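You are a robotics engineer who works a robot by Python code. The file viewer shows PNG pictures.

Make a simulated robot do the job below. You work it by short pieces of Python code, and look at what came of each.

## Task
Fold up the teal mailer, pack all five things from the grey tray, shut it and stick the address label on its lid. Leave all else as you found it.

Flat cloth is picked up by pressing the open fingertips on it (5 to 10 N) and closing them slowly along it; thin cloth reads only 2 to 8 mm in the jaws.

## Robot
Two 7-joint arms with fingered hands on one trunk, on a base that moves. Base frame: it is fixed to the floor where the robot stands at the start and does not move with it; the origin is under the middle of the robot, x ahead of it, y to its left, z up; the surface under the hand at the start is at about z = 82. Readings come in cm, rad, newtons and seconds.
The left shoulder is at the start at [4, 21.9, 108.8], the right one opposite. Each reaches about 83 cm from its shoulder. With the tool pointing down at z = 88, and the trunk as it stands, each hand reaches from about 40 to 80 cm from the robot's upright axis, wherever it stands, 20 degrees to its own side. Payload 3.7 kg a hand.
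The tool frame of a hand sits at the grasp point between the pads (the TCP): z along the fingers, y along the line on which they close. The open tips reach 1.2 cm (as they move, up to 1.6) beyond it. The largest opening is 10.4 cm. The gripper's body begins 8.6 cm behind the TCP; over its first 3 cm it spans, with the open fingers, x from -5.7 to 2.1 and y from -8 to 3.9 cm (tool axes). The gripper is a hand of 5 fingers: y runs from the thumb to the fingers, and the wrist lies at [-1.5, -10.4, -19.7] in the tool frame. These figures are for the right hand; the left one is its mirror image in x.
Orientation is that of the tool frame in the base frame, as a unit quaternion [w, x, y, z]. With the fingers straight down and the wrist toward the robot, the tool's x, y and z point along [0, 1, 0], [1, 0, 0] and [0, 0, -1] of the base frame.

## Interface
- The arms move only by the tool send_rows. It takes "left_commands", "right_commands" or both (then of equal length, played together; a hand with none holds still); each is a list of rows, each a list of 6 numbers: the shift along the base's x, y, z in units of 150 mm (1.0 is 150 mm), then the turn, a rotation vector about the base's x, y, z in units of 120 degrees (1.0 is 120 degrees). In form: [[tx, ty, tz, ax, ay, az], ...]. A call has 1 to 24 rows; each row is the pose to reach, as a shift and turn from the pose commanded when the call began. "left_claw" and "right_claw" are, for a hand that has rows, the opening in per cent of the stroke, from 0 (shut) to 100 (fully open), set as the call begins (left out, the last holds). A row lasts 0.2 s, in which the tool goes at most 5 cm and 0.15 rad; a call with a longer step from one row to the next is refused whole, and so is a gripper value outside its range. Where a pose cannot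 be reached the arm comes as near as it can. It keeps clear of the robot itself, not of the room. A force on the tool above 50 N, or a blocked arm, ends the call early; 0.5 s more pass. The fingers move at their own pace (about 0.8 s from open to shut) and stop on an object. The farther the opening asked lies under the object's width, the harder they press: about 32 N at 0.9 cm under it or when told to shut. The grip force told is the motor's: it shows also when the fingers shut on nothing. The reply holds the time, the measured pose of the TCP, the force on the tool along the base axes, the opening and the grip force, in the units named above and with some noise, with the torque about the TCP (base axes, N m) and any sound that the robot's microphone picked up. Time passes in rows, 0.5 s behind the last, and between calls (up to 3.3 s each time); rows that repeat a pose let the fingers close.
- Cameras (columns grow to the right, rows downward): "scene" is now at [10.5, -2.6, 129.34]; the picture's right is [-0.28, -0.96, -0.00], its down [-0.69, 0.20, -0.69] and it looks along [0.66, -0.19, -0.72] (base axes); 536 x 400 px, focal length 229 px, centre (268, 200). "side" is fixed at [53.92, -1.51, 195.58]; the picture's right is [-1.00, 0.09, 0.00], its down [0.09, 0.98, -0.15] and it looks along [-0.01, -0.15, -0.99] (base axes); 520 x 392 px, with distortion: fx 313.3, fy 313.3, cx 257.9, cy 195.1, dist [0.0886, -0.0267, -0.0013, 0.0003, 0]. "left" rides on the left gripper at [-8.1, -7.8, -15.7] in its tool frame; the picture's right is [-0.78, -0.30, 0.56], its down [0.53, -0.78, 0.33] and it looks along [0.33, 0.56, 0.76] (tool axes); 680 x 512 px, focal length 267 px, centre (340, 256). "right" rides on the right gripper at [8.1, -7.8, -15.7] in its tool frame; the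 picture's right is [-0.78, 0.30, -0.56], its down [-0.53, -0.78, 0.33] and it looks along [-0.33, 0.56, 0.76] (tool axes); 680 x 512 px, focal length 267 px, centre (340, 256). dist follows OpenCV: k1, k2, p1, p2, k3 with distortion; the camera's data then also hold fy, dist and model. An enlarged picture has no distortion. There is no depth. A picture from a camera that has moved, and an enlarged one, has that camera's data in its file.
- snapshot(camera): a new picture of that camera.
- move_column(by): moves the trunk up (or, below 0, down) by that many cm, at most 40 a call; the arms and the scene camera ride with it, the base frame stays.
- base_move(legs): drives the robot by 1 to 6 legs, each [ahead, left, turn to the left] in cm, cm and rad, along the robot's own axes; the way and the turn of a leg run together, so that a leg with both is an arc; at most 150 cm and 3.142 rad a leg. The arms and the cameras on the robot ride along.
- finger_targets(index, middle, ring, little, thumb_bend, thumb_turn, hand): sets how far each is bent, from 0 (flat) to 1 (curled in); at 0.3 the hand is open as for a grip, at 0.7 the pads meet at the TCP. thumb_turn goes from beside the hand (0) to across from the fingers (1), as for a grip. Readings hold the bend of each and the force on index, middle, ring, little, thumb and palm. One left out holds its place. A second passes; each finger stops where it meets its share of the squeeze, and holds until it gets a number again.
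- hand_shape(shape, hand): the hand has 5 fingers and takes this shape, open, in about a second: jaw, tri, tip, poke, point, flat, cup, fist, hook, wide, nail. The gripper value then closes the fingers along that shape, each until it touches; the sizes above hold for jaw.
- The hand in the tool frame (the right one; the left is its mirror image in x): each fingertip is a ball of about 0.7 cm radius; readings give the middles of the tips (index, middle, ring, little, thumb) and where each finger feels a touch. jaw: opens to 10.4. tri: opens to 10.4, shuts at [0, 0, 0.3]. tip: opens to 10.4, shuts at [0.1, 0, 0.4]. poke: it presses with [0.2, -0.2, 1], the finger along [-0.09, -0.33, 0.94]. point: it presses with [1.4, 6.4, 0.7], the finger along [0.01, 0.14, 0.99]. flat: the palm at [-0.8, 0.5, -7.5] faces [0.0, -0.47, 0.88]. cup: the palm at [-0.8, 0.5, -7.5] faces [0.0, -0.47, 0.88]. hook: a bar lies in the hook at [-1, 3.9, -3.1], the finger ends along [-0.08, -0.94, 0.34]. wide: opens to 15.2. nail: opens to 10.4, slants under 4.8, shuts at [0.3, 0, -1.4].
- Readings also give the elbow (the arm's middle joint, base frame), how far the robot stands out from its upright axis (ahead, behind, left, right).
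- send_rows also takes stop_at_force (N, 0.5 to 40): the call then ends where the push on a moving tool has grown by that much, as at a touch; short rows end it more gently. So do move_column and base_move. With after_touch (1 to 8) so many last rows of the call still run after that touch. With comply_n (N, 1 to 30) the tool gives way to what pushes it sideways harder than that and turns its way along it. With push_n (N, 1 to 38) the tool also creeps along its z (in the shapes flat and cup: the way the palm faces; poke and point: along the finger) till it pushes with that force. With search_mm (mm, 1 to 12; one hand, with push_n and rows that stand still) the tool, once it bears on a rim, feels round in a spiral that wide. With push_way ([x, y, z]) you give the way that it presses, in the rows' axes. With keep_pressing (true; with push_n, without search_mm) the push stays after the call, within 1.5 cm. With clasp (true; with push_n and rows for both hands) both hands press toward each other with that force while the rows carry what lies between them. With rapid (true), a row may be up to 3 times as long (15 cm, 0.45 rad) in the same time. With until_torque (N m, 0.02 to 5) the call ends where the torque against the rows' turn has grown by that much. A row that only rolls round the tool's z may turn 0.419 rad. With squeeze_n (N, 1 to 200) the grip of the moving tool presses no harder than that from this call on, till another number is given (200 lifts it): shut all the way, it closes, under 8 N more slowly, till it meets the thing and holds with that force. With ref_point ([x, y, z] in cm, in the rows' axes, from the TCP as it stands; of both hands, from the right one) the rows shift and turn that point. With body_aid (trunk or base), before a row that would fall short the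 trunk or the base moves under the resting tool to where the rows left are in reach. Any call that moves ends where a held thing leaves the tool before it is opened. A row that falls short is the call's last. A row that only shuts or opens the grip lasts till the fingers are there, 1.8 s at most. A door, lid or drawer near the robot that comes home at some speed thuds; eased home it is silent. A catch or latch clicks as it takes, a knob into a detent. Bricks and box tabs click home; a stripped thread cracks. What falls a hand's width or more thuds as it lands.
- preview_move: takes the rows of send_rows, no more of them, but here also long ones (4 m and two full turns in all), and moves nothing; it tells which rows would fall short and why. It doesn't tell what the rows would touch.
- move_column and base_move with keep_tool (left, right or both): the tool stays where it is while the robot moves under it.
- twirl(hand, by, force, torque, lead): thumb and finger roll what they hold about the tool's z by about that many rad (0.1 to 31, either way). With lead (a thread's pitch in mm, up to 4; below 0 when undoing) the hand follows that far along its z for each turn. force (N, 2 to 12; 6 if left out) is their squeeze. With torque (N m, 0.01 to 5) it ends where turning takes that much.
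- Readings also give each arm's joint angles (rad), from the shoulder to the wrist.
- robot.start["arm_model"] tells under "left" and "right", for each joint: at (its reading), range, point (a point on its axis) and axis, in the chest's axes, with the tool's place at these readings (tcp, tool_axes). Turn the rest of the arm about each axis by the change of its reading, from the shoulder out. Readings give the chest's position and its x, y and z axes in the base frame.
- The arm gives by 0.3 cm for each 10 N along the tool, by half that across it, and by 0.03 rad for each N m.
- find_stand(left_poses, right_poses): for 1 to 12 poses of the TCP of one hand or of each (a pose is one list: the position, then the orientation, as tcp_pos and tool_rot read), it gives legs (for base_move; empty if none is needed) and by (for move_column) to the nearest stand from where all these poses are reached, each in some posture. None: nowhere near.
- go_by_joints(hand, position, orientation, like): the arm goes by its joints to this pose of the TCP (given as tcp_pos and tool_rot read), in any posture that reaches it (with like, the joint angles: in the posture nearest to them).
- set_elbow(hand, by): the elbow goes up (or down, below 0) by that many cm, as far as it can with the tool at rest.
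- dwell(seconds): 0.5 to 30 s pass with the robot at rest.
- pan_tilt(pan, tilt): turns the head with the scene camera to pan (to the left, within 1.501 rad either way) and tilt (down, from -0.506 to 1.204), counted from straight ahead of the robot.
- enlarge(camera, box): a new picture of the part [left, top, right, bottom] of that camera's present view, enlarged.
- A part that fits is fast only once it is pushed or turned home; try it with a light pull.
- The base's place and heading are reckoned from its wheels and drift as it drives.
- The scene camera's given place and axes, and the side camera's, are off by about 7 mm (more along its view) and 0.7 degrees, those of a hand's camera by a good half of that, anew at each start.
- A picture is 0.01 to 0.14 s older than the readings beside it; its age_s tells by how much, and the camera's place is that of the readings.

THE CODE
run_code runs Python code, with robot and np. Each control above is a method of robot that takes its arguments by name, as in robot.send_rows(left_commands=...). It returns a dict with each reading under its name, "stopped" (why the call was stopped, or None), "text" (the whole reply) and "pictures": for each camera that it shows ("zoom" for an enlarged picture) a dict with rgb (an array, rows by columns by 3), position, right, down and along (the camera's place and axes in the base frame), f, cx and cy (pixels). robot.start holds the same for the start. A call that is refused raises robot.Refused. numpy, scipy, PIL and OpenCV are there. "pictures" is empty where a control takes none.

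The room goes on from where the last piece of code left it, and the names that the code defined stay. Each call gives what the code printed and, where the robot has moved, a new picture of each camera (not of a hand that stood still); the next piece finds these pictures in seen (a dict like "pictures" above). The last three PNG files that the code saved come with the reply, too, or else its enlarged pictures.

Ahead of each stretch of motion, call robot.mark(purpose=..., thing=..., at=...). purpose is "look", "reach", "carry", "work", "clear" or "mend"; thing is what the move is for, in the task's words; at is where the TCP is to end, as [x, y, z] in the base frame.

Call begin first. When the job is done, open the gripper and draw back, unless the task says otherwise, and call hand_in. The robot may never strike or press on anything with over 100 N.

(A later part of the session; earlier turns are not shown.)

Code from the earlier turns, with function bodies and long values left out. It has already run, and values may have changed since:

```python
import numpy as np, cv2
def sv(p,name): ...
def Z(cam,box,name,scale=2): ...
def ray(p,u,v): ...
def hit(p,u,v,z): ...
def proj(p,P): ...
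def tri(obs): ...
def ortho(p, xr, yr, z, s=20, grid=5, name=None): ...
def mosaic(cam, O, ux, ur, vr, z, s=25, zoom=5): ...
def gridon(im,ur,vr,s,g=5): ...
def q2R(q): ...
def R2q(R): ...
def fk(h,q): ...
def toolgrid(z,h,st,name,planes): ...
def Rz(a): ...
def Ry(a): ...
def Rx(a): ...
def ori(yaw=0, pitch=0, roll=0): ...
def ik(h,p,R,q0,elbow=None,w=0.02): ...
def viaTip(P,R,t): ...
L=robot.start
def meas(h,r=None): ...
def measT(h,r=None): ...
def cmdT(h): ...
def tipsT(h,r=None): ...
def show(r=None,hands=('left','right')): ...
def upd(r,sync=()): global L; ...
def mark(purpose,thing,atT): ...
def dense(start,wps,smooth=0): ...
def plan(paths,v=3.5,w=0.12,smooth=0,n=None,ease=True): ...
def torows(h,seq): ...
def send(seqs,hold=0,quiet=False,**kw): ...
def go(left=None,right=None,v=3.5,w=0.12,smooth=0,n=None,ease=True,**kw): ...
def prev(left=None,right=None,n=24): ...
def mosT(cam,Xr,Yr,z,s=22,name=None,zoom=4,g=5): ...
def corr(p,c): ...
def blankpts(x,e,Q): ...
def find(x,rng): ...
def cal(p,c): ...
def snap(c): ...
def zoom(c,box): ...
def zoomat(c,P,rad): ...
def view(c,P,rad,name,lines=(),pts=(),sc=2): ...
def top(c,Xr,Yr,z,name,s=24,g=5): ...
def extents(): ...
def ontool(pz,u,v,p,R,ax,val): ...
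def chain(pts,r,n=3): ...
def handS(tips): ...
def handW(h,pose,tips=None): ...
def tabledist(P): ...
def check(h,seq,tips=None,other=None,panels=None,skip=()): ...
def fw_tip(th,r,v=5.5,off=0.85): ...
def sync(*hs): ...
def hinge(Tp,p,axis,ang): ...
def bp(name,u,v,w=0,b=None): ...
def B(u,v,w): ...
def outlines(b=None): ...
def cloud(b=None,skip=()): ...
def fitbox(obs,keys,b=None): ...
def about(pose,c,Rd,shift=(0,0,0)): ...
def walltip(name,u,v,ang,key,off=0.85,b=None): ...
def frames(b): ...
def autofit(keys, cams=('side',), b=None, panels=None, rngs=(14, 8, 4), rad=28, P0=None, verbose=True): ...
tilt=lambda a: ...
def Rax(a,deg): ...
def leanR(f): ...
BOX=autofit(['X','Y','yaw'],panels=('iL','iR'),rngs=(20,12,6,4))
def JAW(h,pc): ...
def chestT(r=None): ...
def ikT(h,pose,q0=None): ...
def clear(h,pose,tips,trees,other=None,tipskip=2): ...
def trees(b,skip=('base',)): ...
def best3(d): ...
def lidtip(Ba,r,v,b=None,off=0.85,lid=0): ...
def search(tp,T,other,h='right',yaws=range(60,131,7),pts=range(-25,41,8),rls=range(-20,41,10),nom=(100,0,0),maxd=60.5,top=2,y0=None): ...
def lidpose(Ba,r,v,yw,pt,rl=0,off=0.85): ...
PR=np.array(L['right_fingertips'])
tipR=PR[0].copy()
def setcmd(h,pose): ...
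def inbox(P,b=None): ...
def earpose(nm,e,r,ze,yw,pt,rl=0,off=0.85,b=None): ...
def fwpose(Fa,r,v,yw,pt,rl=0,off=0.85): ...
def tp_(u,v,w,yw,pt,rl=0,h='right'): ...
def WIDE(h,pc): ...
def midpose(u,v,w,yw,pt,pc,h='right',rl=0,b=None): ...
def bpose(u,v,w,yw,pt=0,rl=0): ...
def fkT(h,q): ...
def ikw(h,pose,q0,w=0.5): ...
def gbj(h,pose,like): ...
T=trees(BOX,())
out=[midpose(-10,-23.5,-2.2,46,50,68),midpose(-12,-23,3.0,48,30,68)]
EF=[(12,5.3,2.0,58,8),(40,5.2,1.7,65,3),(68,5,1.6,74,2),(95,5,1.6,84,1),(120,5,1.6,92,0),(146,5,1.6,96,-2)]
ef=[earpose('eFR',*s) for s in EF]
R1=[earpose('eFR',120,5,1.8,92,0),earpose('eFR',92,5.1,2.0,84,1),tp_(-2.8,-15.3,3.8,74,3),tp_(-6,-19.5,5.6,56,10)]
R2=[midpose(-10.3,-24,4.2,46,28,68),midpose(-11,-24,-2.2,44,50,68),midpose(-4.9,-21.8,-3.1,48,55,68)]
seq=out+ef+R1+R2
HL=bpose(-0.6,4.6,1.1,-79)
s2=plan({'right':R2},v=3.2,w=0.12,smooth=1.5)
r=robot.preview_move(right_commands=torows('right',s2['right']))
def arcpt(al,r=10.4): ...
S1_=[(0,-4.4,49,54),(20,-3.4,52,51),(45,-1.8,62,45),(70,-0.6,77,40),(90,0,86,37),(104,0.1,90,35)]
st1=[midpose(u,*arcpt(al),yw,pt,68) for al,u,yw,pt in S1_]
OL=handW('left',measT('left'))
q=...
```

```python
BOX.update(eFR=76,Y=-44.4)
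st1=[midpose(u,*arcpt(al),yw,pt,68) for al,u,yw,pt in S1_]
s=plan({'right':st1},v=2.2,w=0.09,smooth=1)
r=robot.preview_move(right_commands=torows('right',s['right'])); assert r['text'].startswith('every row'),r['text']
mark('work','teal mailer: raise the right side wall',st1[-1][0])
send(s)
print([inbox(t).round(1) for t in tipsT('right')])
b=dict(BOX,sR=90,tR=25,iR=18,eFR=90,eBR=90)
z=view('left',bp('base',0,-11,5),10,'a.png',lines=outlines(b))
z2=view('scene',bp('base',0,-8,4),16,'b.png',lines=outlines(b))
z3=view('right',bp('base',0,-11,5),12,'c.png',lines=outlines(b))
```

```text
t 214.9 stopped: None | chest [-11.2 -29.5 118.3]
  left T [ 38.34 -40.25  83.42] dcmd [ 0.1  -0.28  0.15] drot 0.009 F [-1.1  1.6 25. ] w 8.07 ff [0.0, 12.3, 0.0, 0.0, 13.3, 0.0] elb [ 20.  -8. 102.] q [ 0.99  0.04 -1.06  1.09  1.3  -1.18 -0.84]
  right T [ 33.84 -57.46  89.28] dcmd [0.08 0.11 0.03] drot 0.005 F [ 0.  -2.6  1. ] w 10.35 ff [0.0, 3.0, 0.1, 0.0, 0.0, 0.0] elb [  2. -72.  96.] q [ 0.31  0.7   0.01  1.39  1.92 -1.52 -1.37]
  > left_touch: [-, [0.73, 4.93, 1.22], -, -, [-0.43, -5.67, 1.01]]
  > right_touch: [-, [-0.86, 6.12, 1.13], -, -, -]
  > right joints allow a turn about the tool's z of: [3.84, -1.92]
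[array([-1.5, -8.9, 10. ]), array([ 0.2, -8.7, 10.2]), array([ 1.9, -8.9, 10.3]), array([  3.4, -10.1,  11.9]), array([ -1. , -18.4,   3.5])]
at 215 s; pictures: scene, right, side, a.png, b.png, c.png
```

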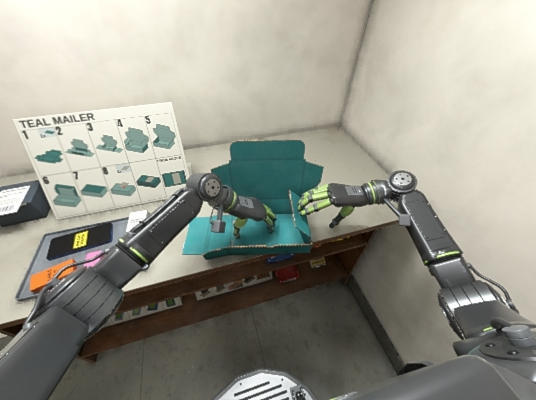

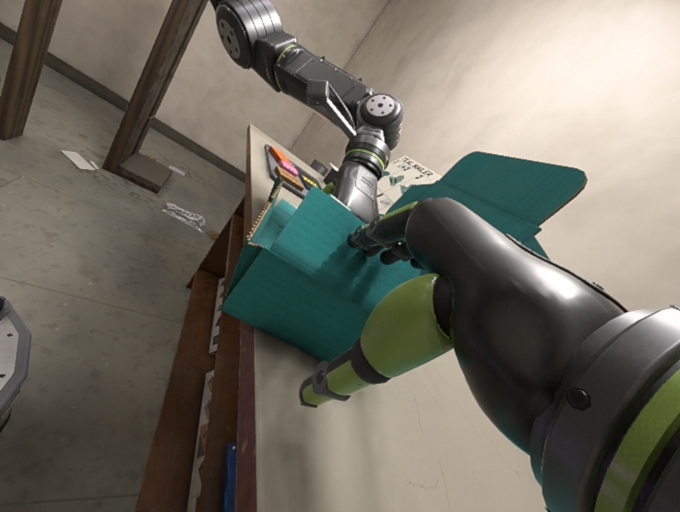

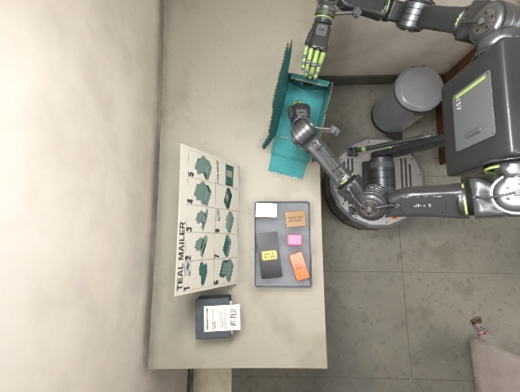

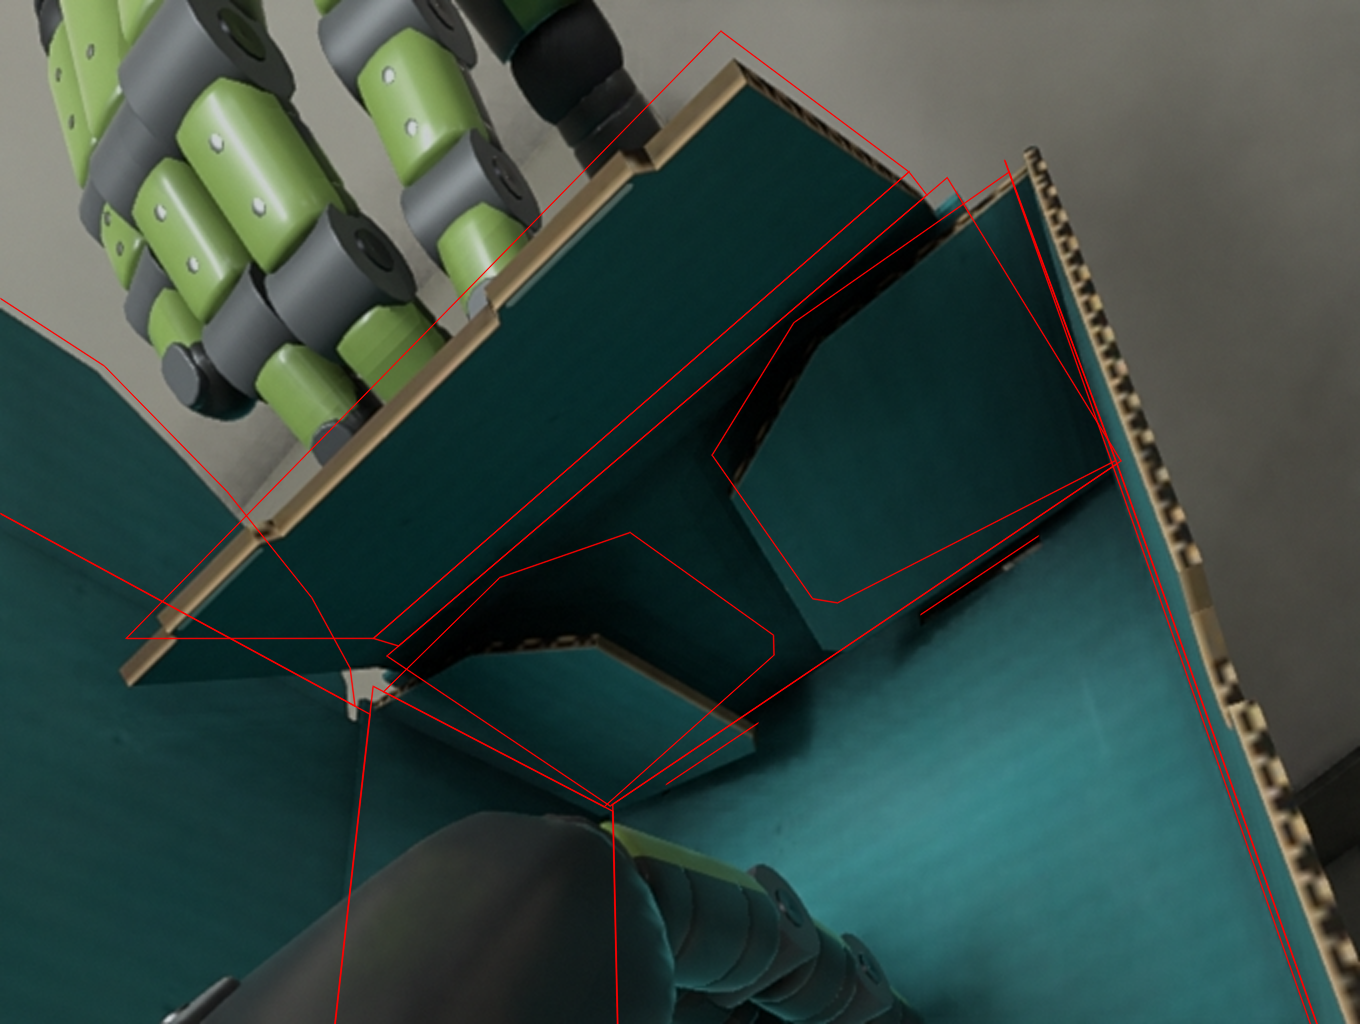

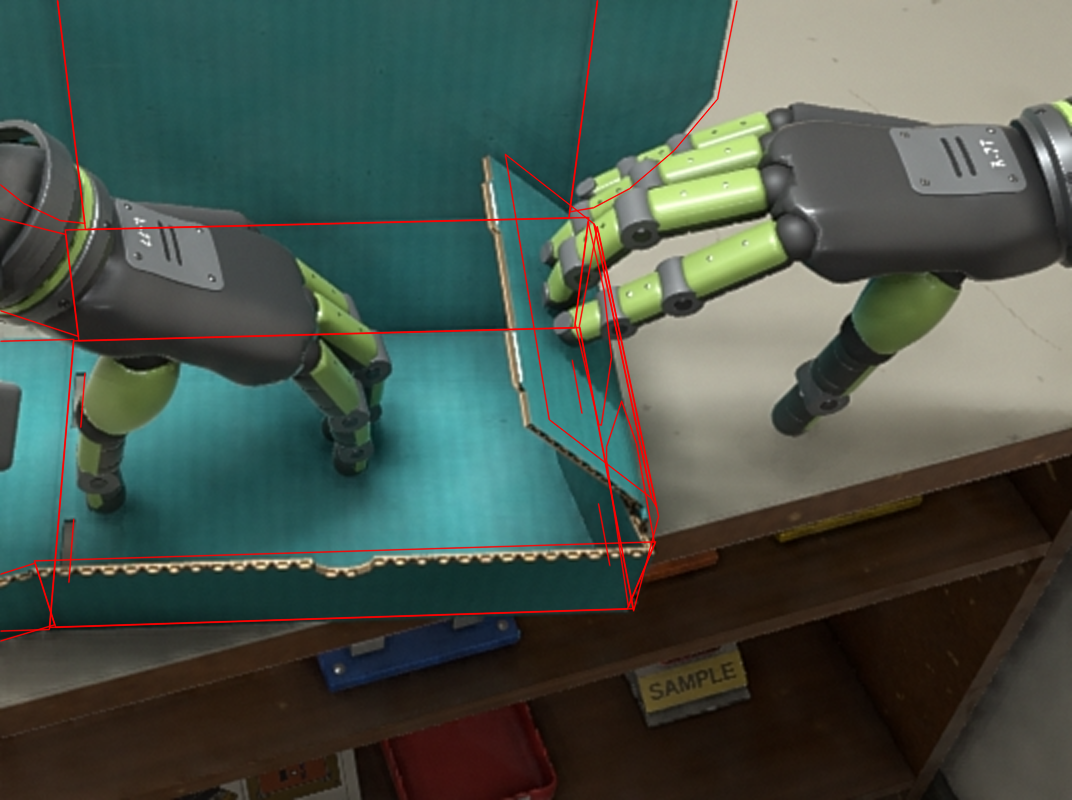

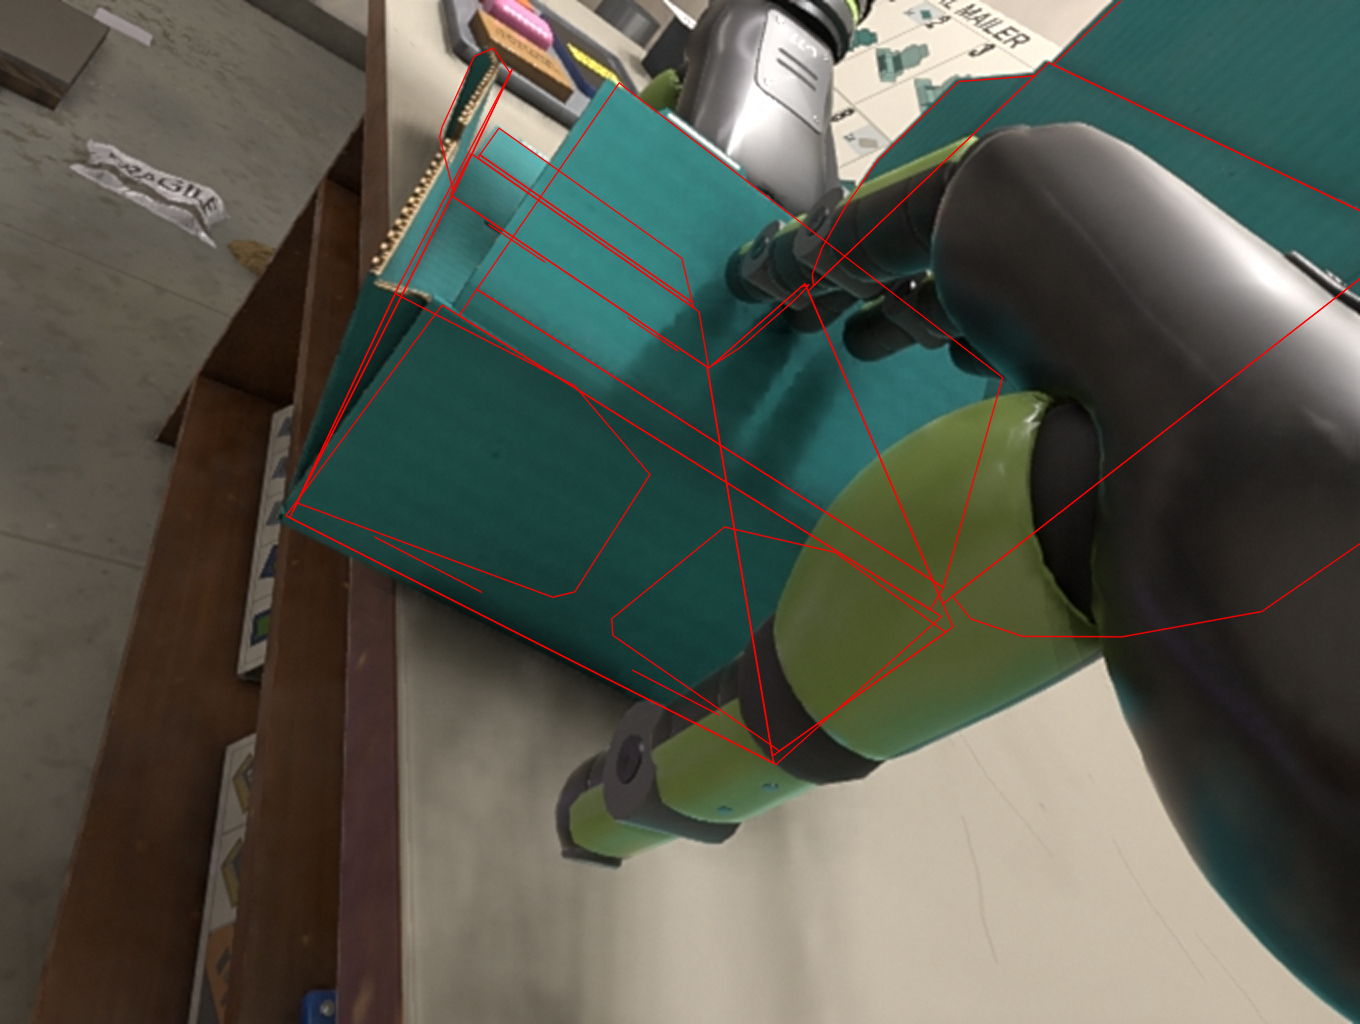

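```python
upd(robot.finger_targets(index=0.34,middle=0.34,ring=0.34,little=0.34,thumb_bend=0.7,hand='right'))
show(hands=('right',)); TR=np.array(L['right_fingertips']); print(TR,L['right_bend'])
print([inbox(t).round(1) for t in tipsT('right')])
```

```text
t 216.3 stopped: None | chest [-11.2 -29.5 118.3]
  right T [ 33.78 -57.4   89.41] dcmd [0.03 0.17 0.16] drot 0.004 F [-0.3 -0.9  2.1] w 4.94 ff [0.1, 2.5, 0.1, 0.1, 0.0, 0.1] elb [  2. -72.  96.] q [ 0.31  0.7   0.01  1.39  1.92 -1.52 -1.37]
  > left_touch: [-, [0.66, 4.99, 1.26], -, -, [-0.39, -5.55, 0.98]]
  > right_touch: [-, [-0.9, 5.44, 1.22], -, -, -]
[[ 0.57  5.62  0.39]
 [-1.1   5.26  0.4 ]
 [-2.63  5.49  0.11]
 [-4.29  5.25 -1.69]
 [ 0.6  -0.89  0.33]] [0.32, 0.35, 0.34, 0.35, 0.72, 0.98]
[array([-1.6, -8.8, 10.1]), array([ 0.1, -9.1,  9.9]), array([ 1.6, -9.1, 10.3]), array([  3.3, -10.3,  11.6]), array([ -1.6, -14.2,   6.4])]
at 216 s; pictures: scene, right, side
```

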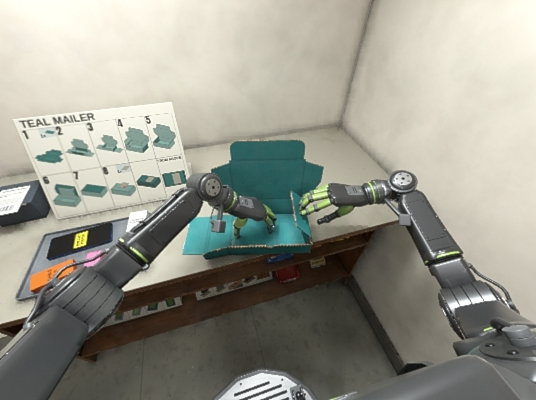

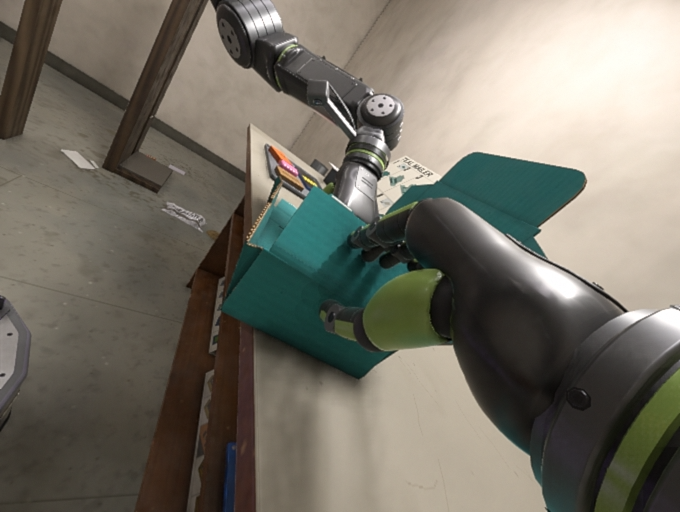

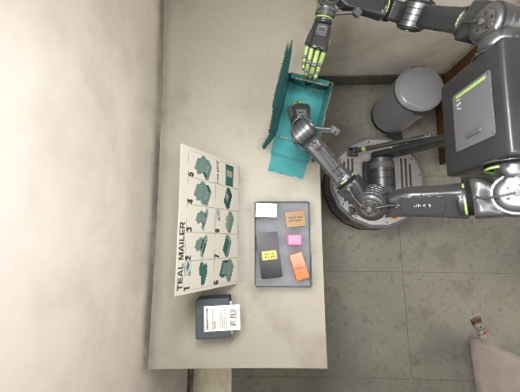

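```python
TH_=np.array([0.6,-0.85,0.33])
def thp(u,v,w,yw,pt,h='right'): return viaTip(bp('base',u,v,w),ori(BOX['yaw']+yw,pt),TH_*([1,1,1] if h=='right' else [-1,1,1]))
rollR=[thp(-1.4,-12.7,5.6,90,31),thp(-1.2,-12.2,3.9,90,26),thp(-1.2,-12.15,2.9,90,20)]
mark('work','teal mailer: roll the right inner wall over',rollR[-1][0])
go(right=rollR,v=1.2,w=0.06,smooth=0.5)
print([inbox(t).round(1) for t in tipsT('right')])
b=dict(BOX,sR=90,tR=70,iR=45,eFR=90,eBR=90)
z=view('left',bp('base',0,-11,4),10,'a.png',lines=outlines(b))
z2=view('scene',bp('base',0,-8,4),14,'b.png')
z3=view('right',bp('base',-2,-11,4),9,'c.png',lines=outlines(b))
```

```text
t 218.1 stopped: None | chest [-11.2 -29.3 118.2]
  left T [ 38.33 -40.24  83.48] dcmd [ 0.1  -0.27  0.21] drot 0.011 F [-0.7  2.1 27.1] w 8.42 ff [0.0, 13.4, 0.1, 0.1, 13.6, 0.1] elb [ 20.  -8. 102.] q [ 0.99  0.04 -1.06  1.1   1.3  -1.18 -0.83]
  right T [ 34.88 -55.43  85.9 ] dcmd [ 0.16 -0.05  0.18] drot 0.007 F [-1.3 -1.5  2.2] w 5.34 ff [0.0, 2.2, 0.0, 0.0, 2.1, 0.1] elb [  3. -72.  97.] q [ 0.38  0.73 -0.17  1.48  1.7  -1.42 -1.24]
  > left_touch: [-, [0.73, 5.01, 1.26], -, -, [-0.34, -5.4, 1.02]]
  > right_touch: [-, [-1.09, 4.83, 0.73], -, -, [0.31, -0.24, 0.45]]
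  > right joints allow a turn about the tool's z of: [2.443, -2.094]
[array([-1. , -5.8,  5.5]), array([ 0.7, -6.4,  5.1]), array([ 2.2, -6.3,  5.5]), array([ 3.9, -7.1,  7.1]), array([ -0.7, -12.1,   3.2])]
at 218 s; pictures: scene, right, side, a.png, b.png, c.png
```

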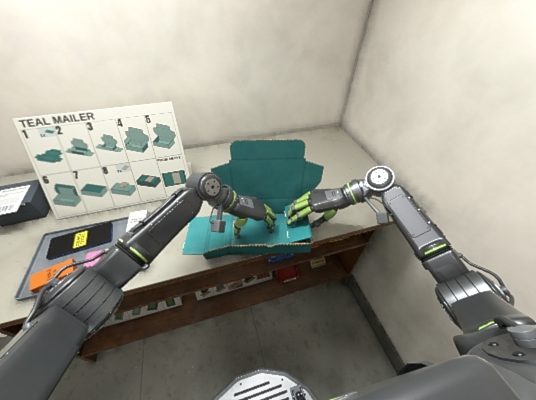

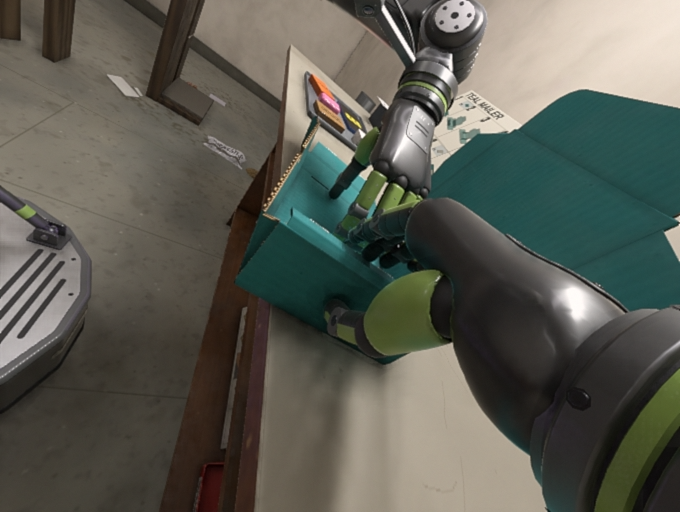

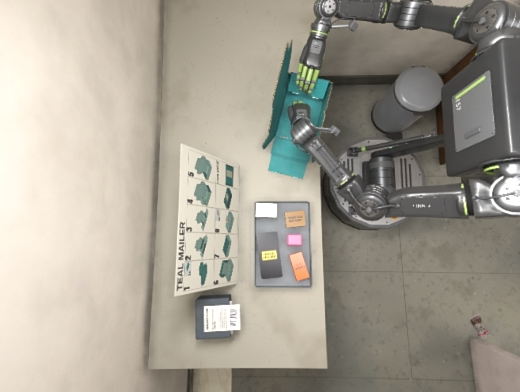

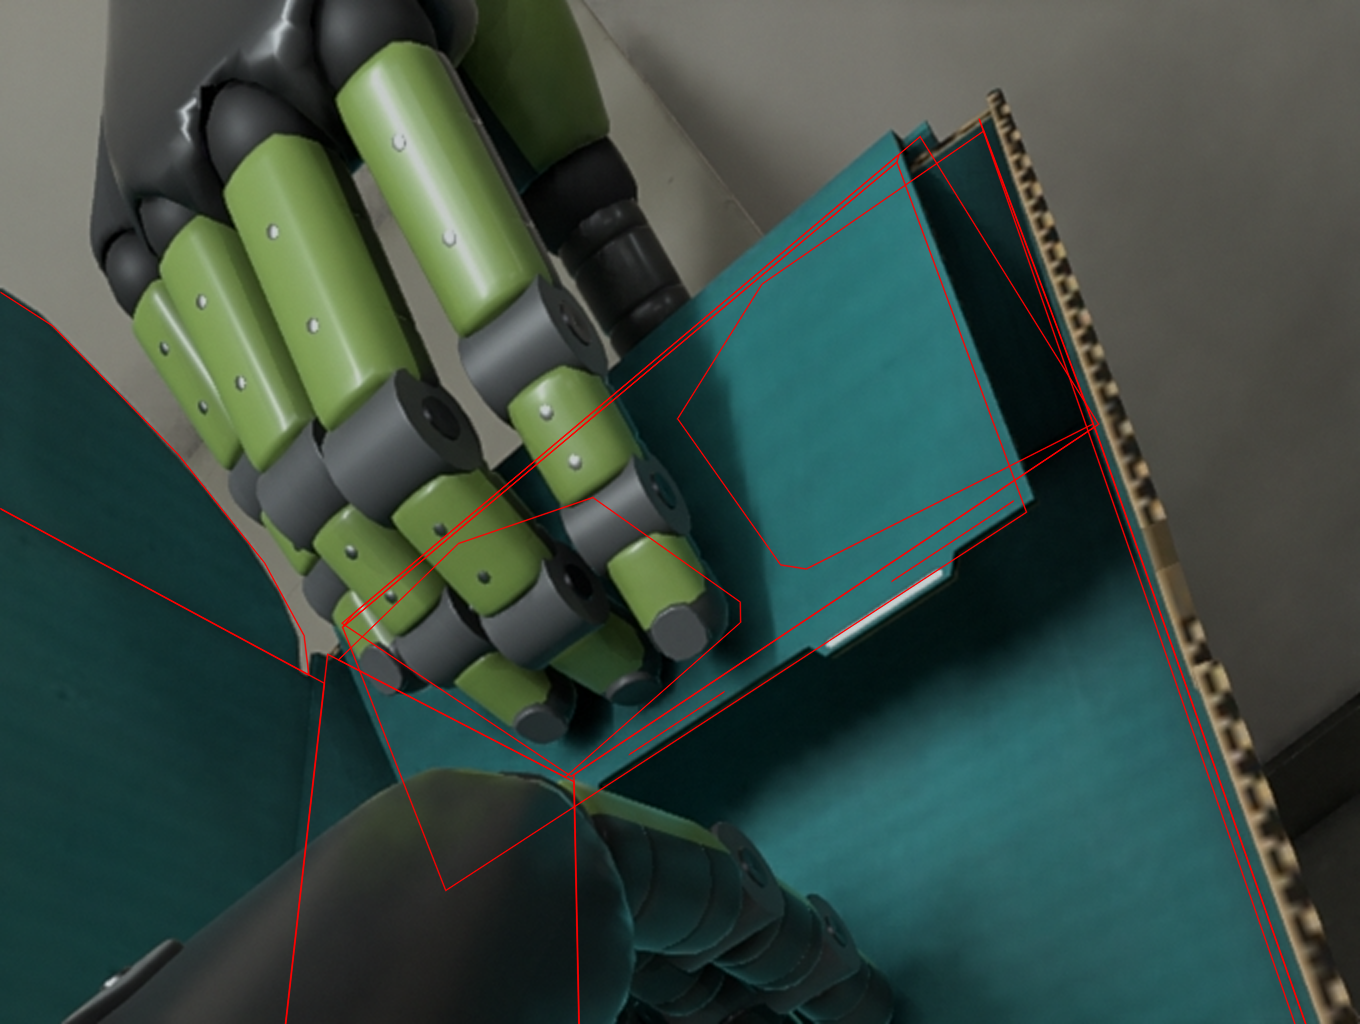

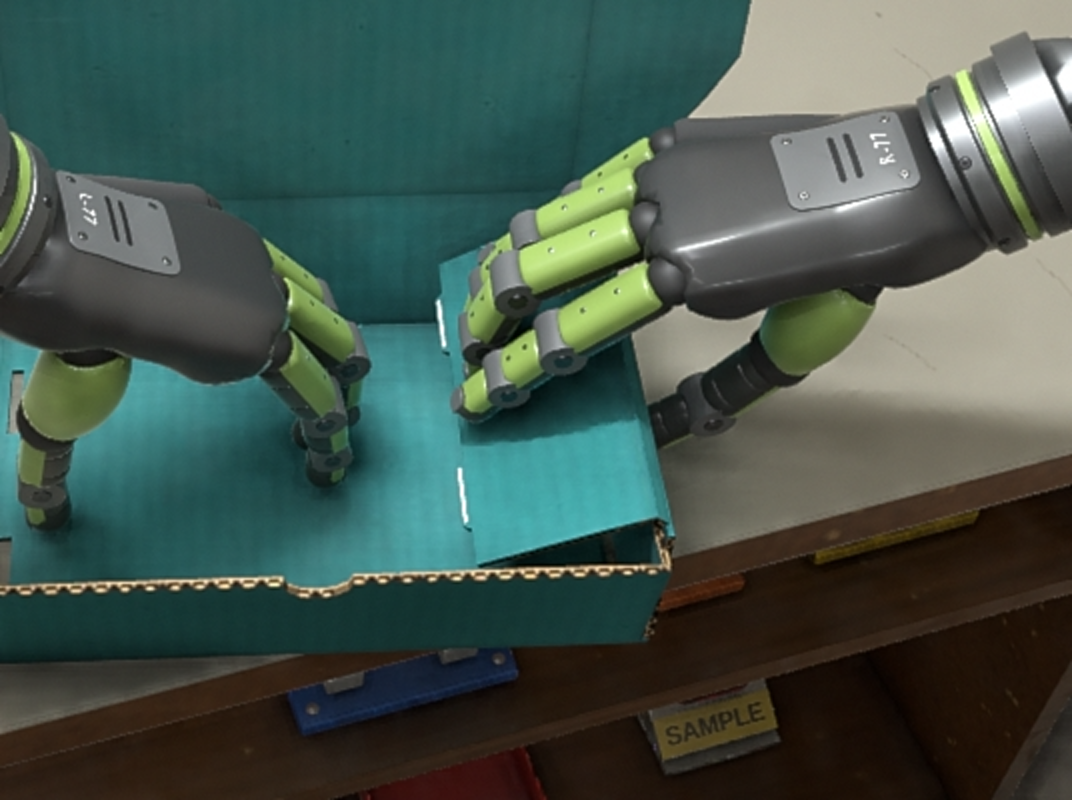

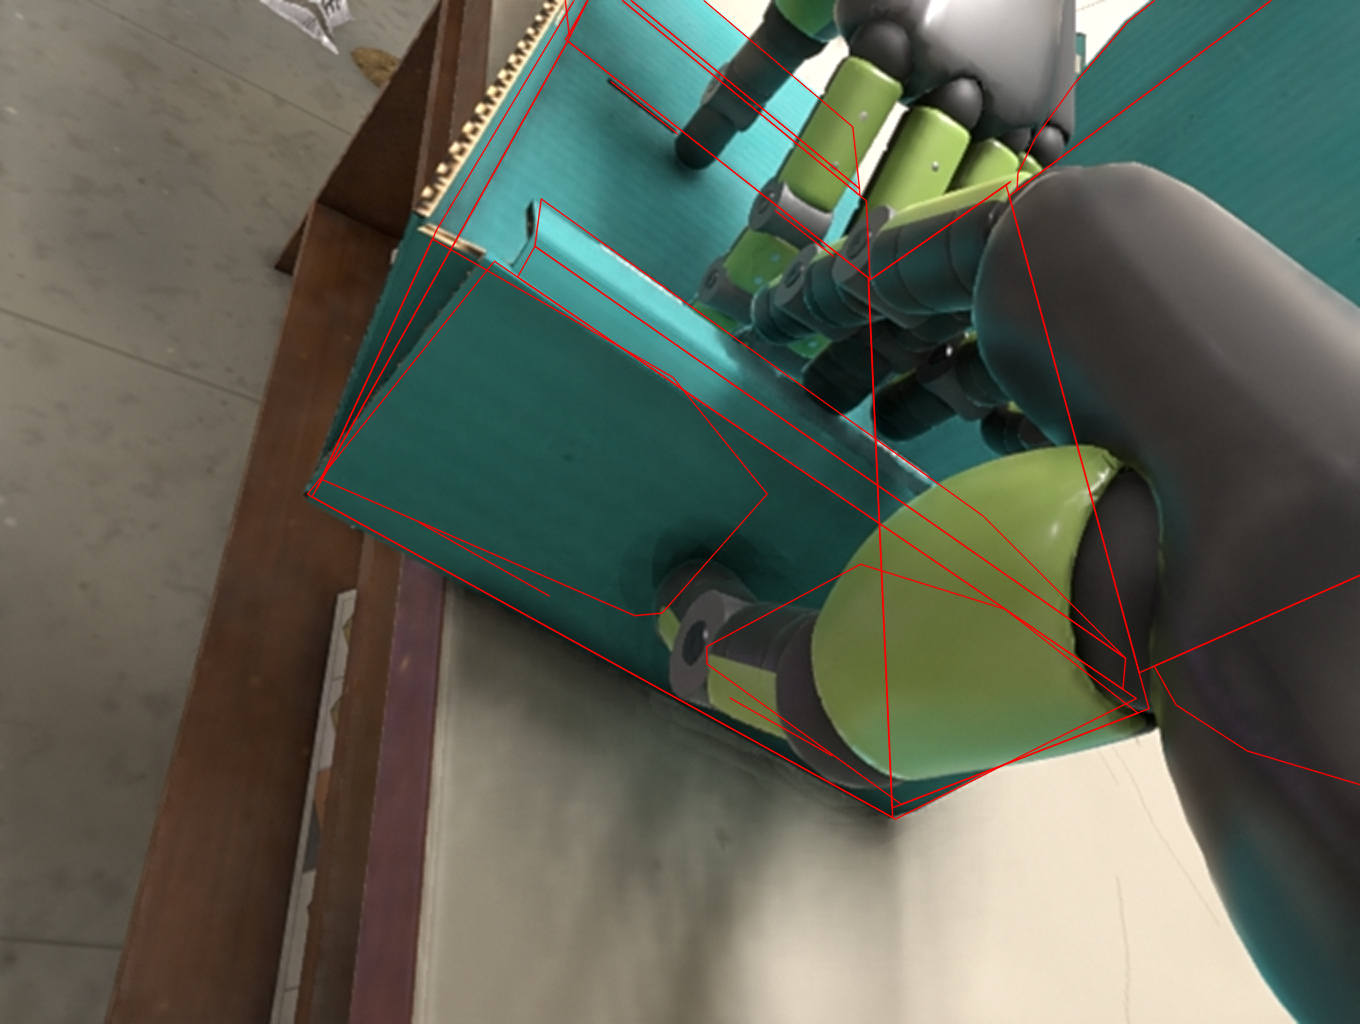

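```python
go(right=[thp(-1.2,-12.2,1.8,90,18)],v=0.6,w=0.05,quiet=True); print([inbox(t).round(1) for t in tipsT('right')],L['stopped'])
upd(robot.finger_targets(index=0.72,middle=0.72,ring=0.72,little=0.72,hand='right'))
show(); print([inbox(t).round(1) for t in tipsT('right')],L['right_bend'])
b=dict(BOX,sR=90,tR=90,iR=90,eFR=90,eBR=90)
z=view('left',bp('base',0,-11,3),10,'a.png',lines=outlines(b))
z2=view('scene',bp('base',0,-8,4),14,'b.png')
z3=view('right',bp('base',-2,-11,4),9,'c.png',lines=outlines(b))
```

```text
[array([-1.1, -6.1,  4.3]), array([ 0.7, -6.3,  4.3]), array([ 2.2, -6.3,  4.6]), array([ 3.9, -7.2,  6.2]), array([ -0.7, -12.2,   2.6])] None
t 220.2 stopped: None | chest [-11.3 -29.2 118.2]
  left T [ 38.4  -40.05  83.49] dcmd [ 0.16 -0.09  0.22] drot 0.009 F [ 0.6  0.5 26.5] w 8.36 ff [0.0, 11.1, 0.1, 0.0, 14.6, 0.0] elb [ 20.  -8. 102.] q [ 0.99  0.04 -1.06  1.09  1.3  -1.18 -0.83]
  right T [ 34.84 -55.13  85.31] dcmd [0.13 0.28 0.71] drot 0.030 F [-0.6  5.2 10.7] w 4.91 ff [0.0, 0.0, 5.6, 8.5, 8.0, 0.0] elb [  3. -72.  97.] q [ 0.39  0.72 -0.2   1.48  1.67 -1.42 -1.26]
  > left_touch: [-, [0.69, 5.05, 1.12], -, -, [-0.3, -5.39, 0.98]]
  > right_touch: [-, -, [-3.5, 3.65, 0.42], [-4.81, 2.78, -0.77], [0.07, -0.59, 0.39]]
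[array([-1.2, -6.1,  4.4]), array([ 0.5, -6.8,  4.2]), array([ 2.9, -7.3,  4.3]), array([ 4.2, -8.5,  5. ]), array([ -0.6, -12.3,   2.5])] [0.35, 0.41, 0.44, 0.5, 0.66, 1.0]
at 220 s; pictures: scene, right, side, a.png, b.png, c.png
```

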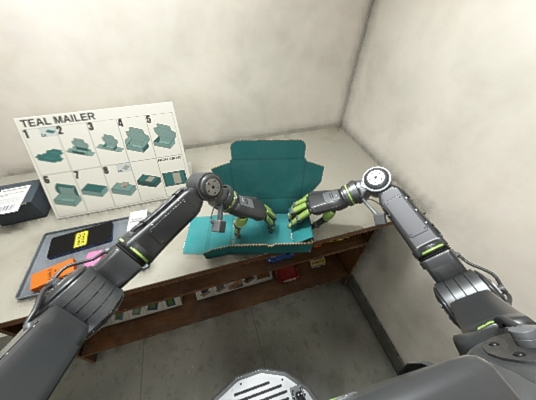

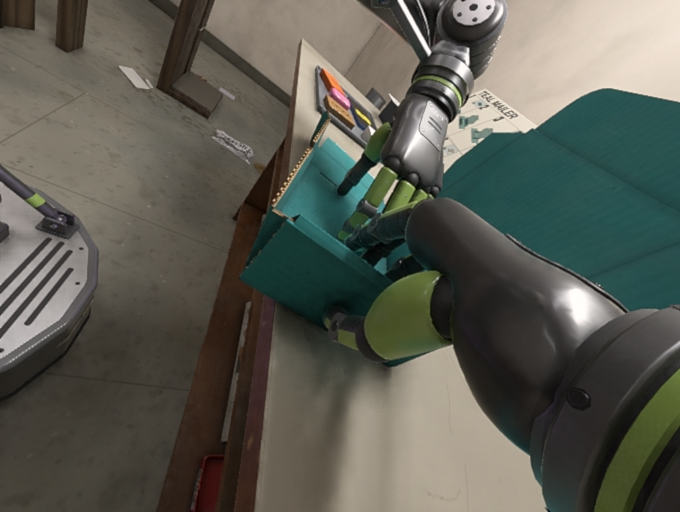

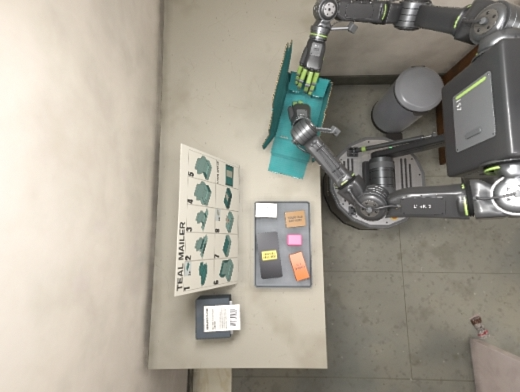

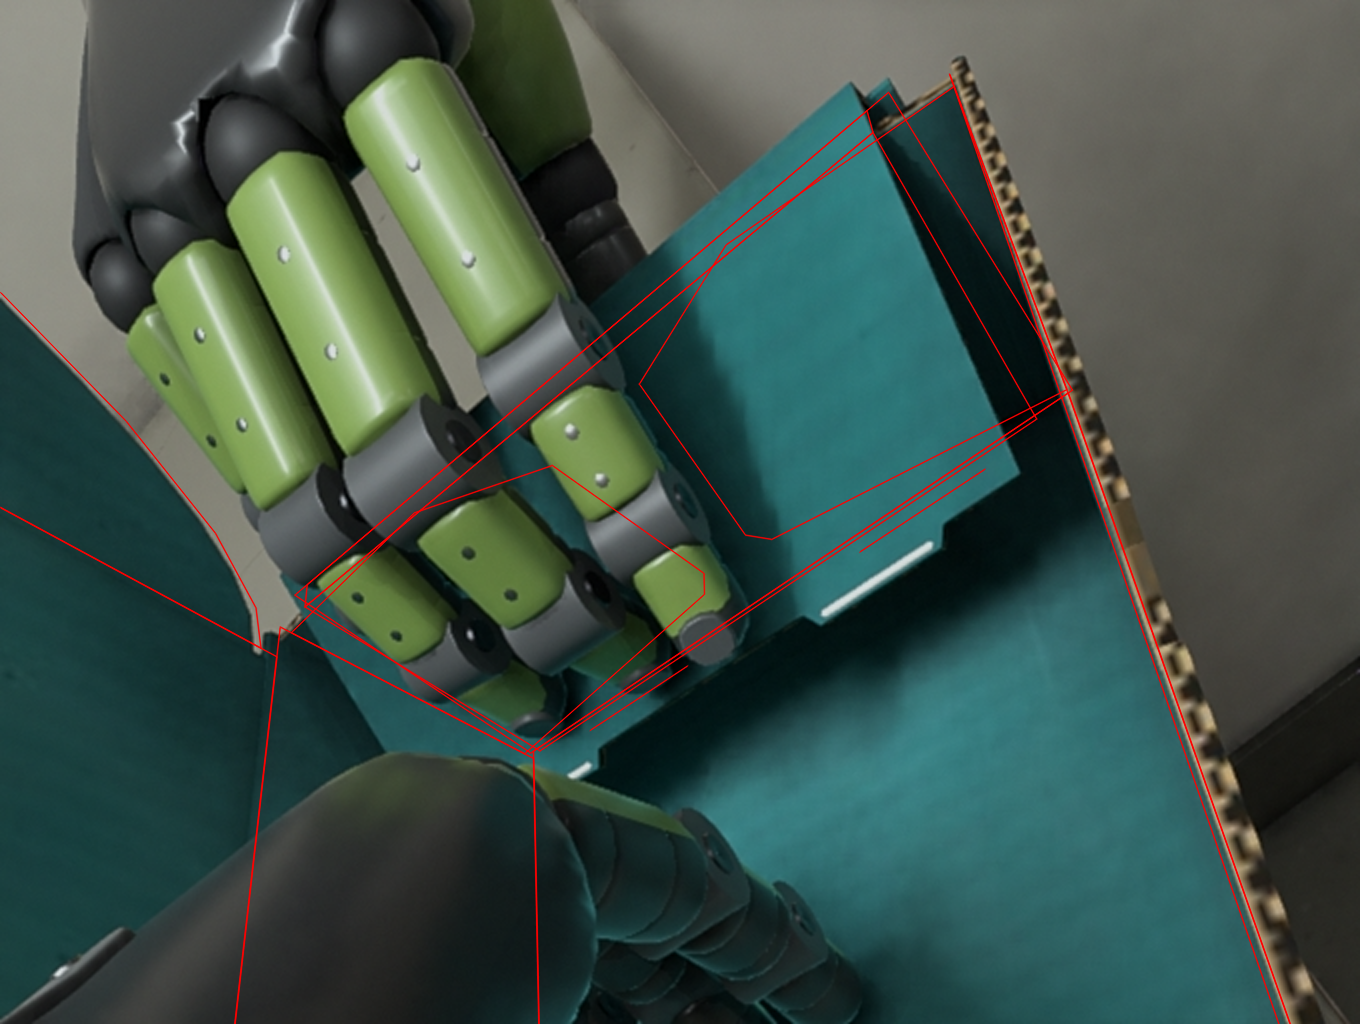

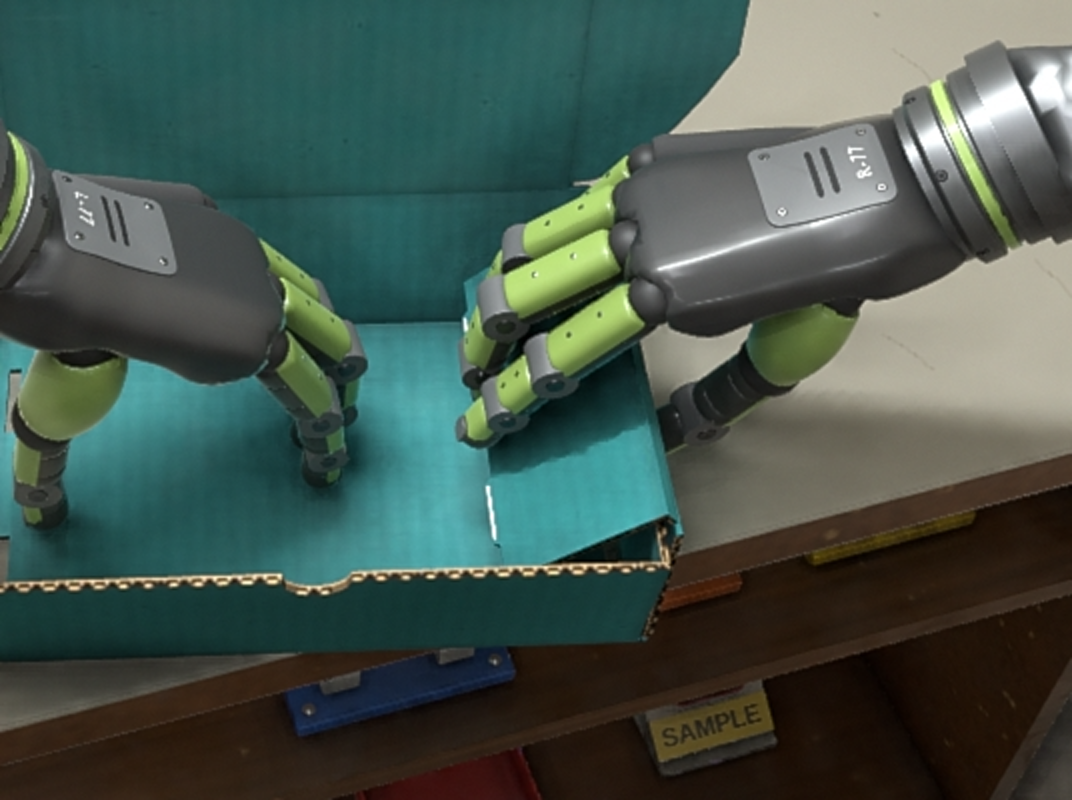

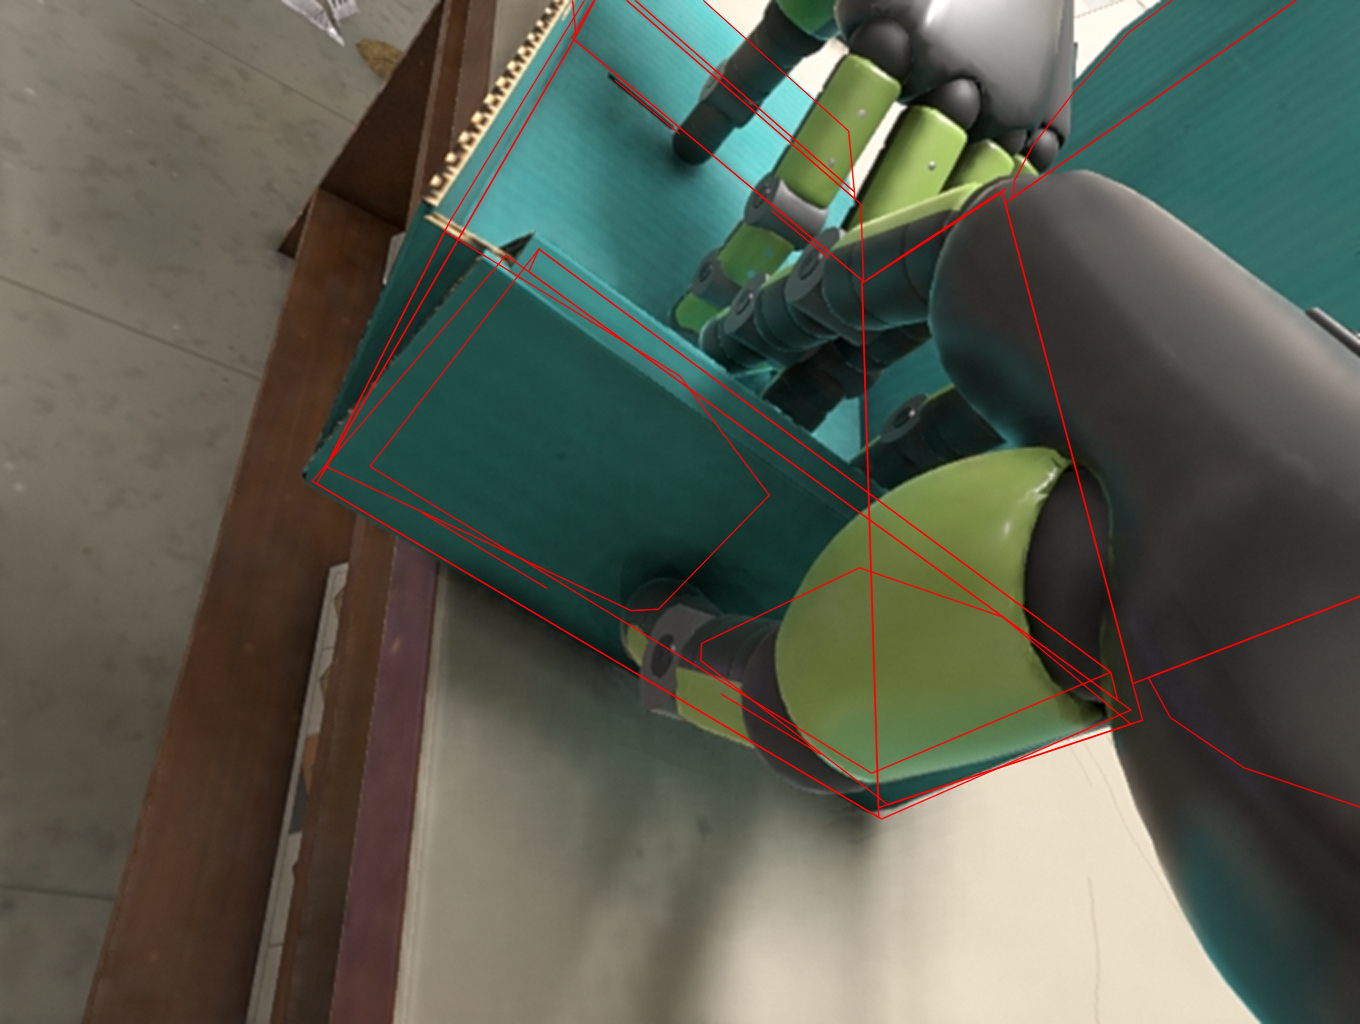

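```python
b=dict(BOX,sR=88,tR=50,iR=82,eFR=90,eBR=90)
z=view('left',bp('base',-7,-11,5.5),3.5,'a.png')
z2=view('left',bp('base',6.5,-10,4.5),4.5,'b.png')
z3=view('right',bp('base',-7,-11,6),3,'c.png')
```

```text
at 220 s; pictures: a.png, b.png, c.png
```

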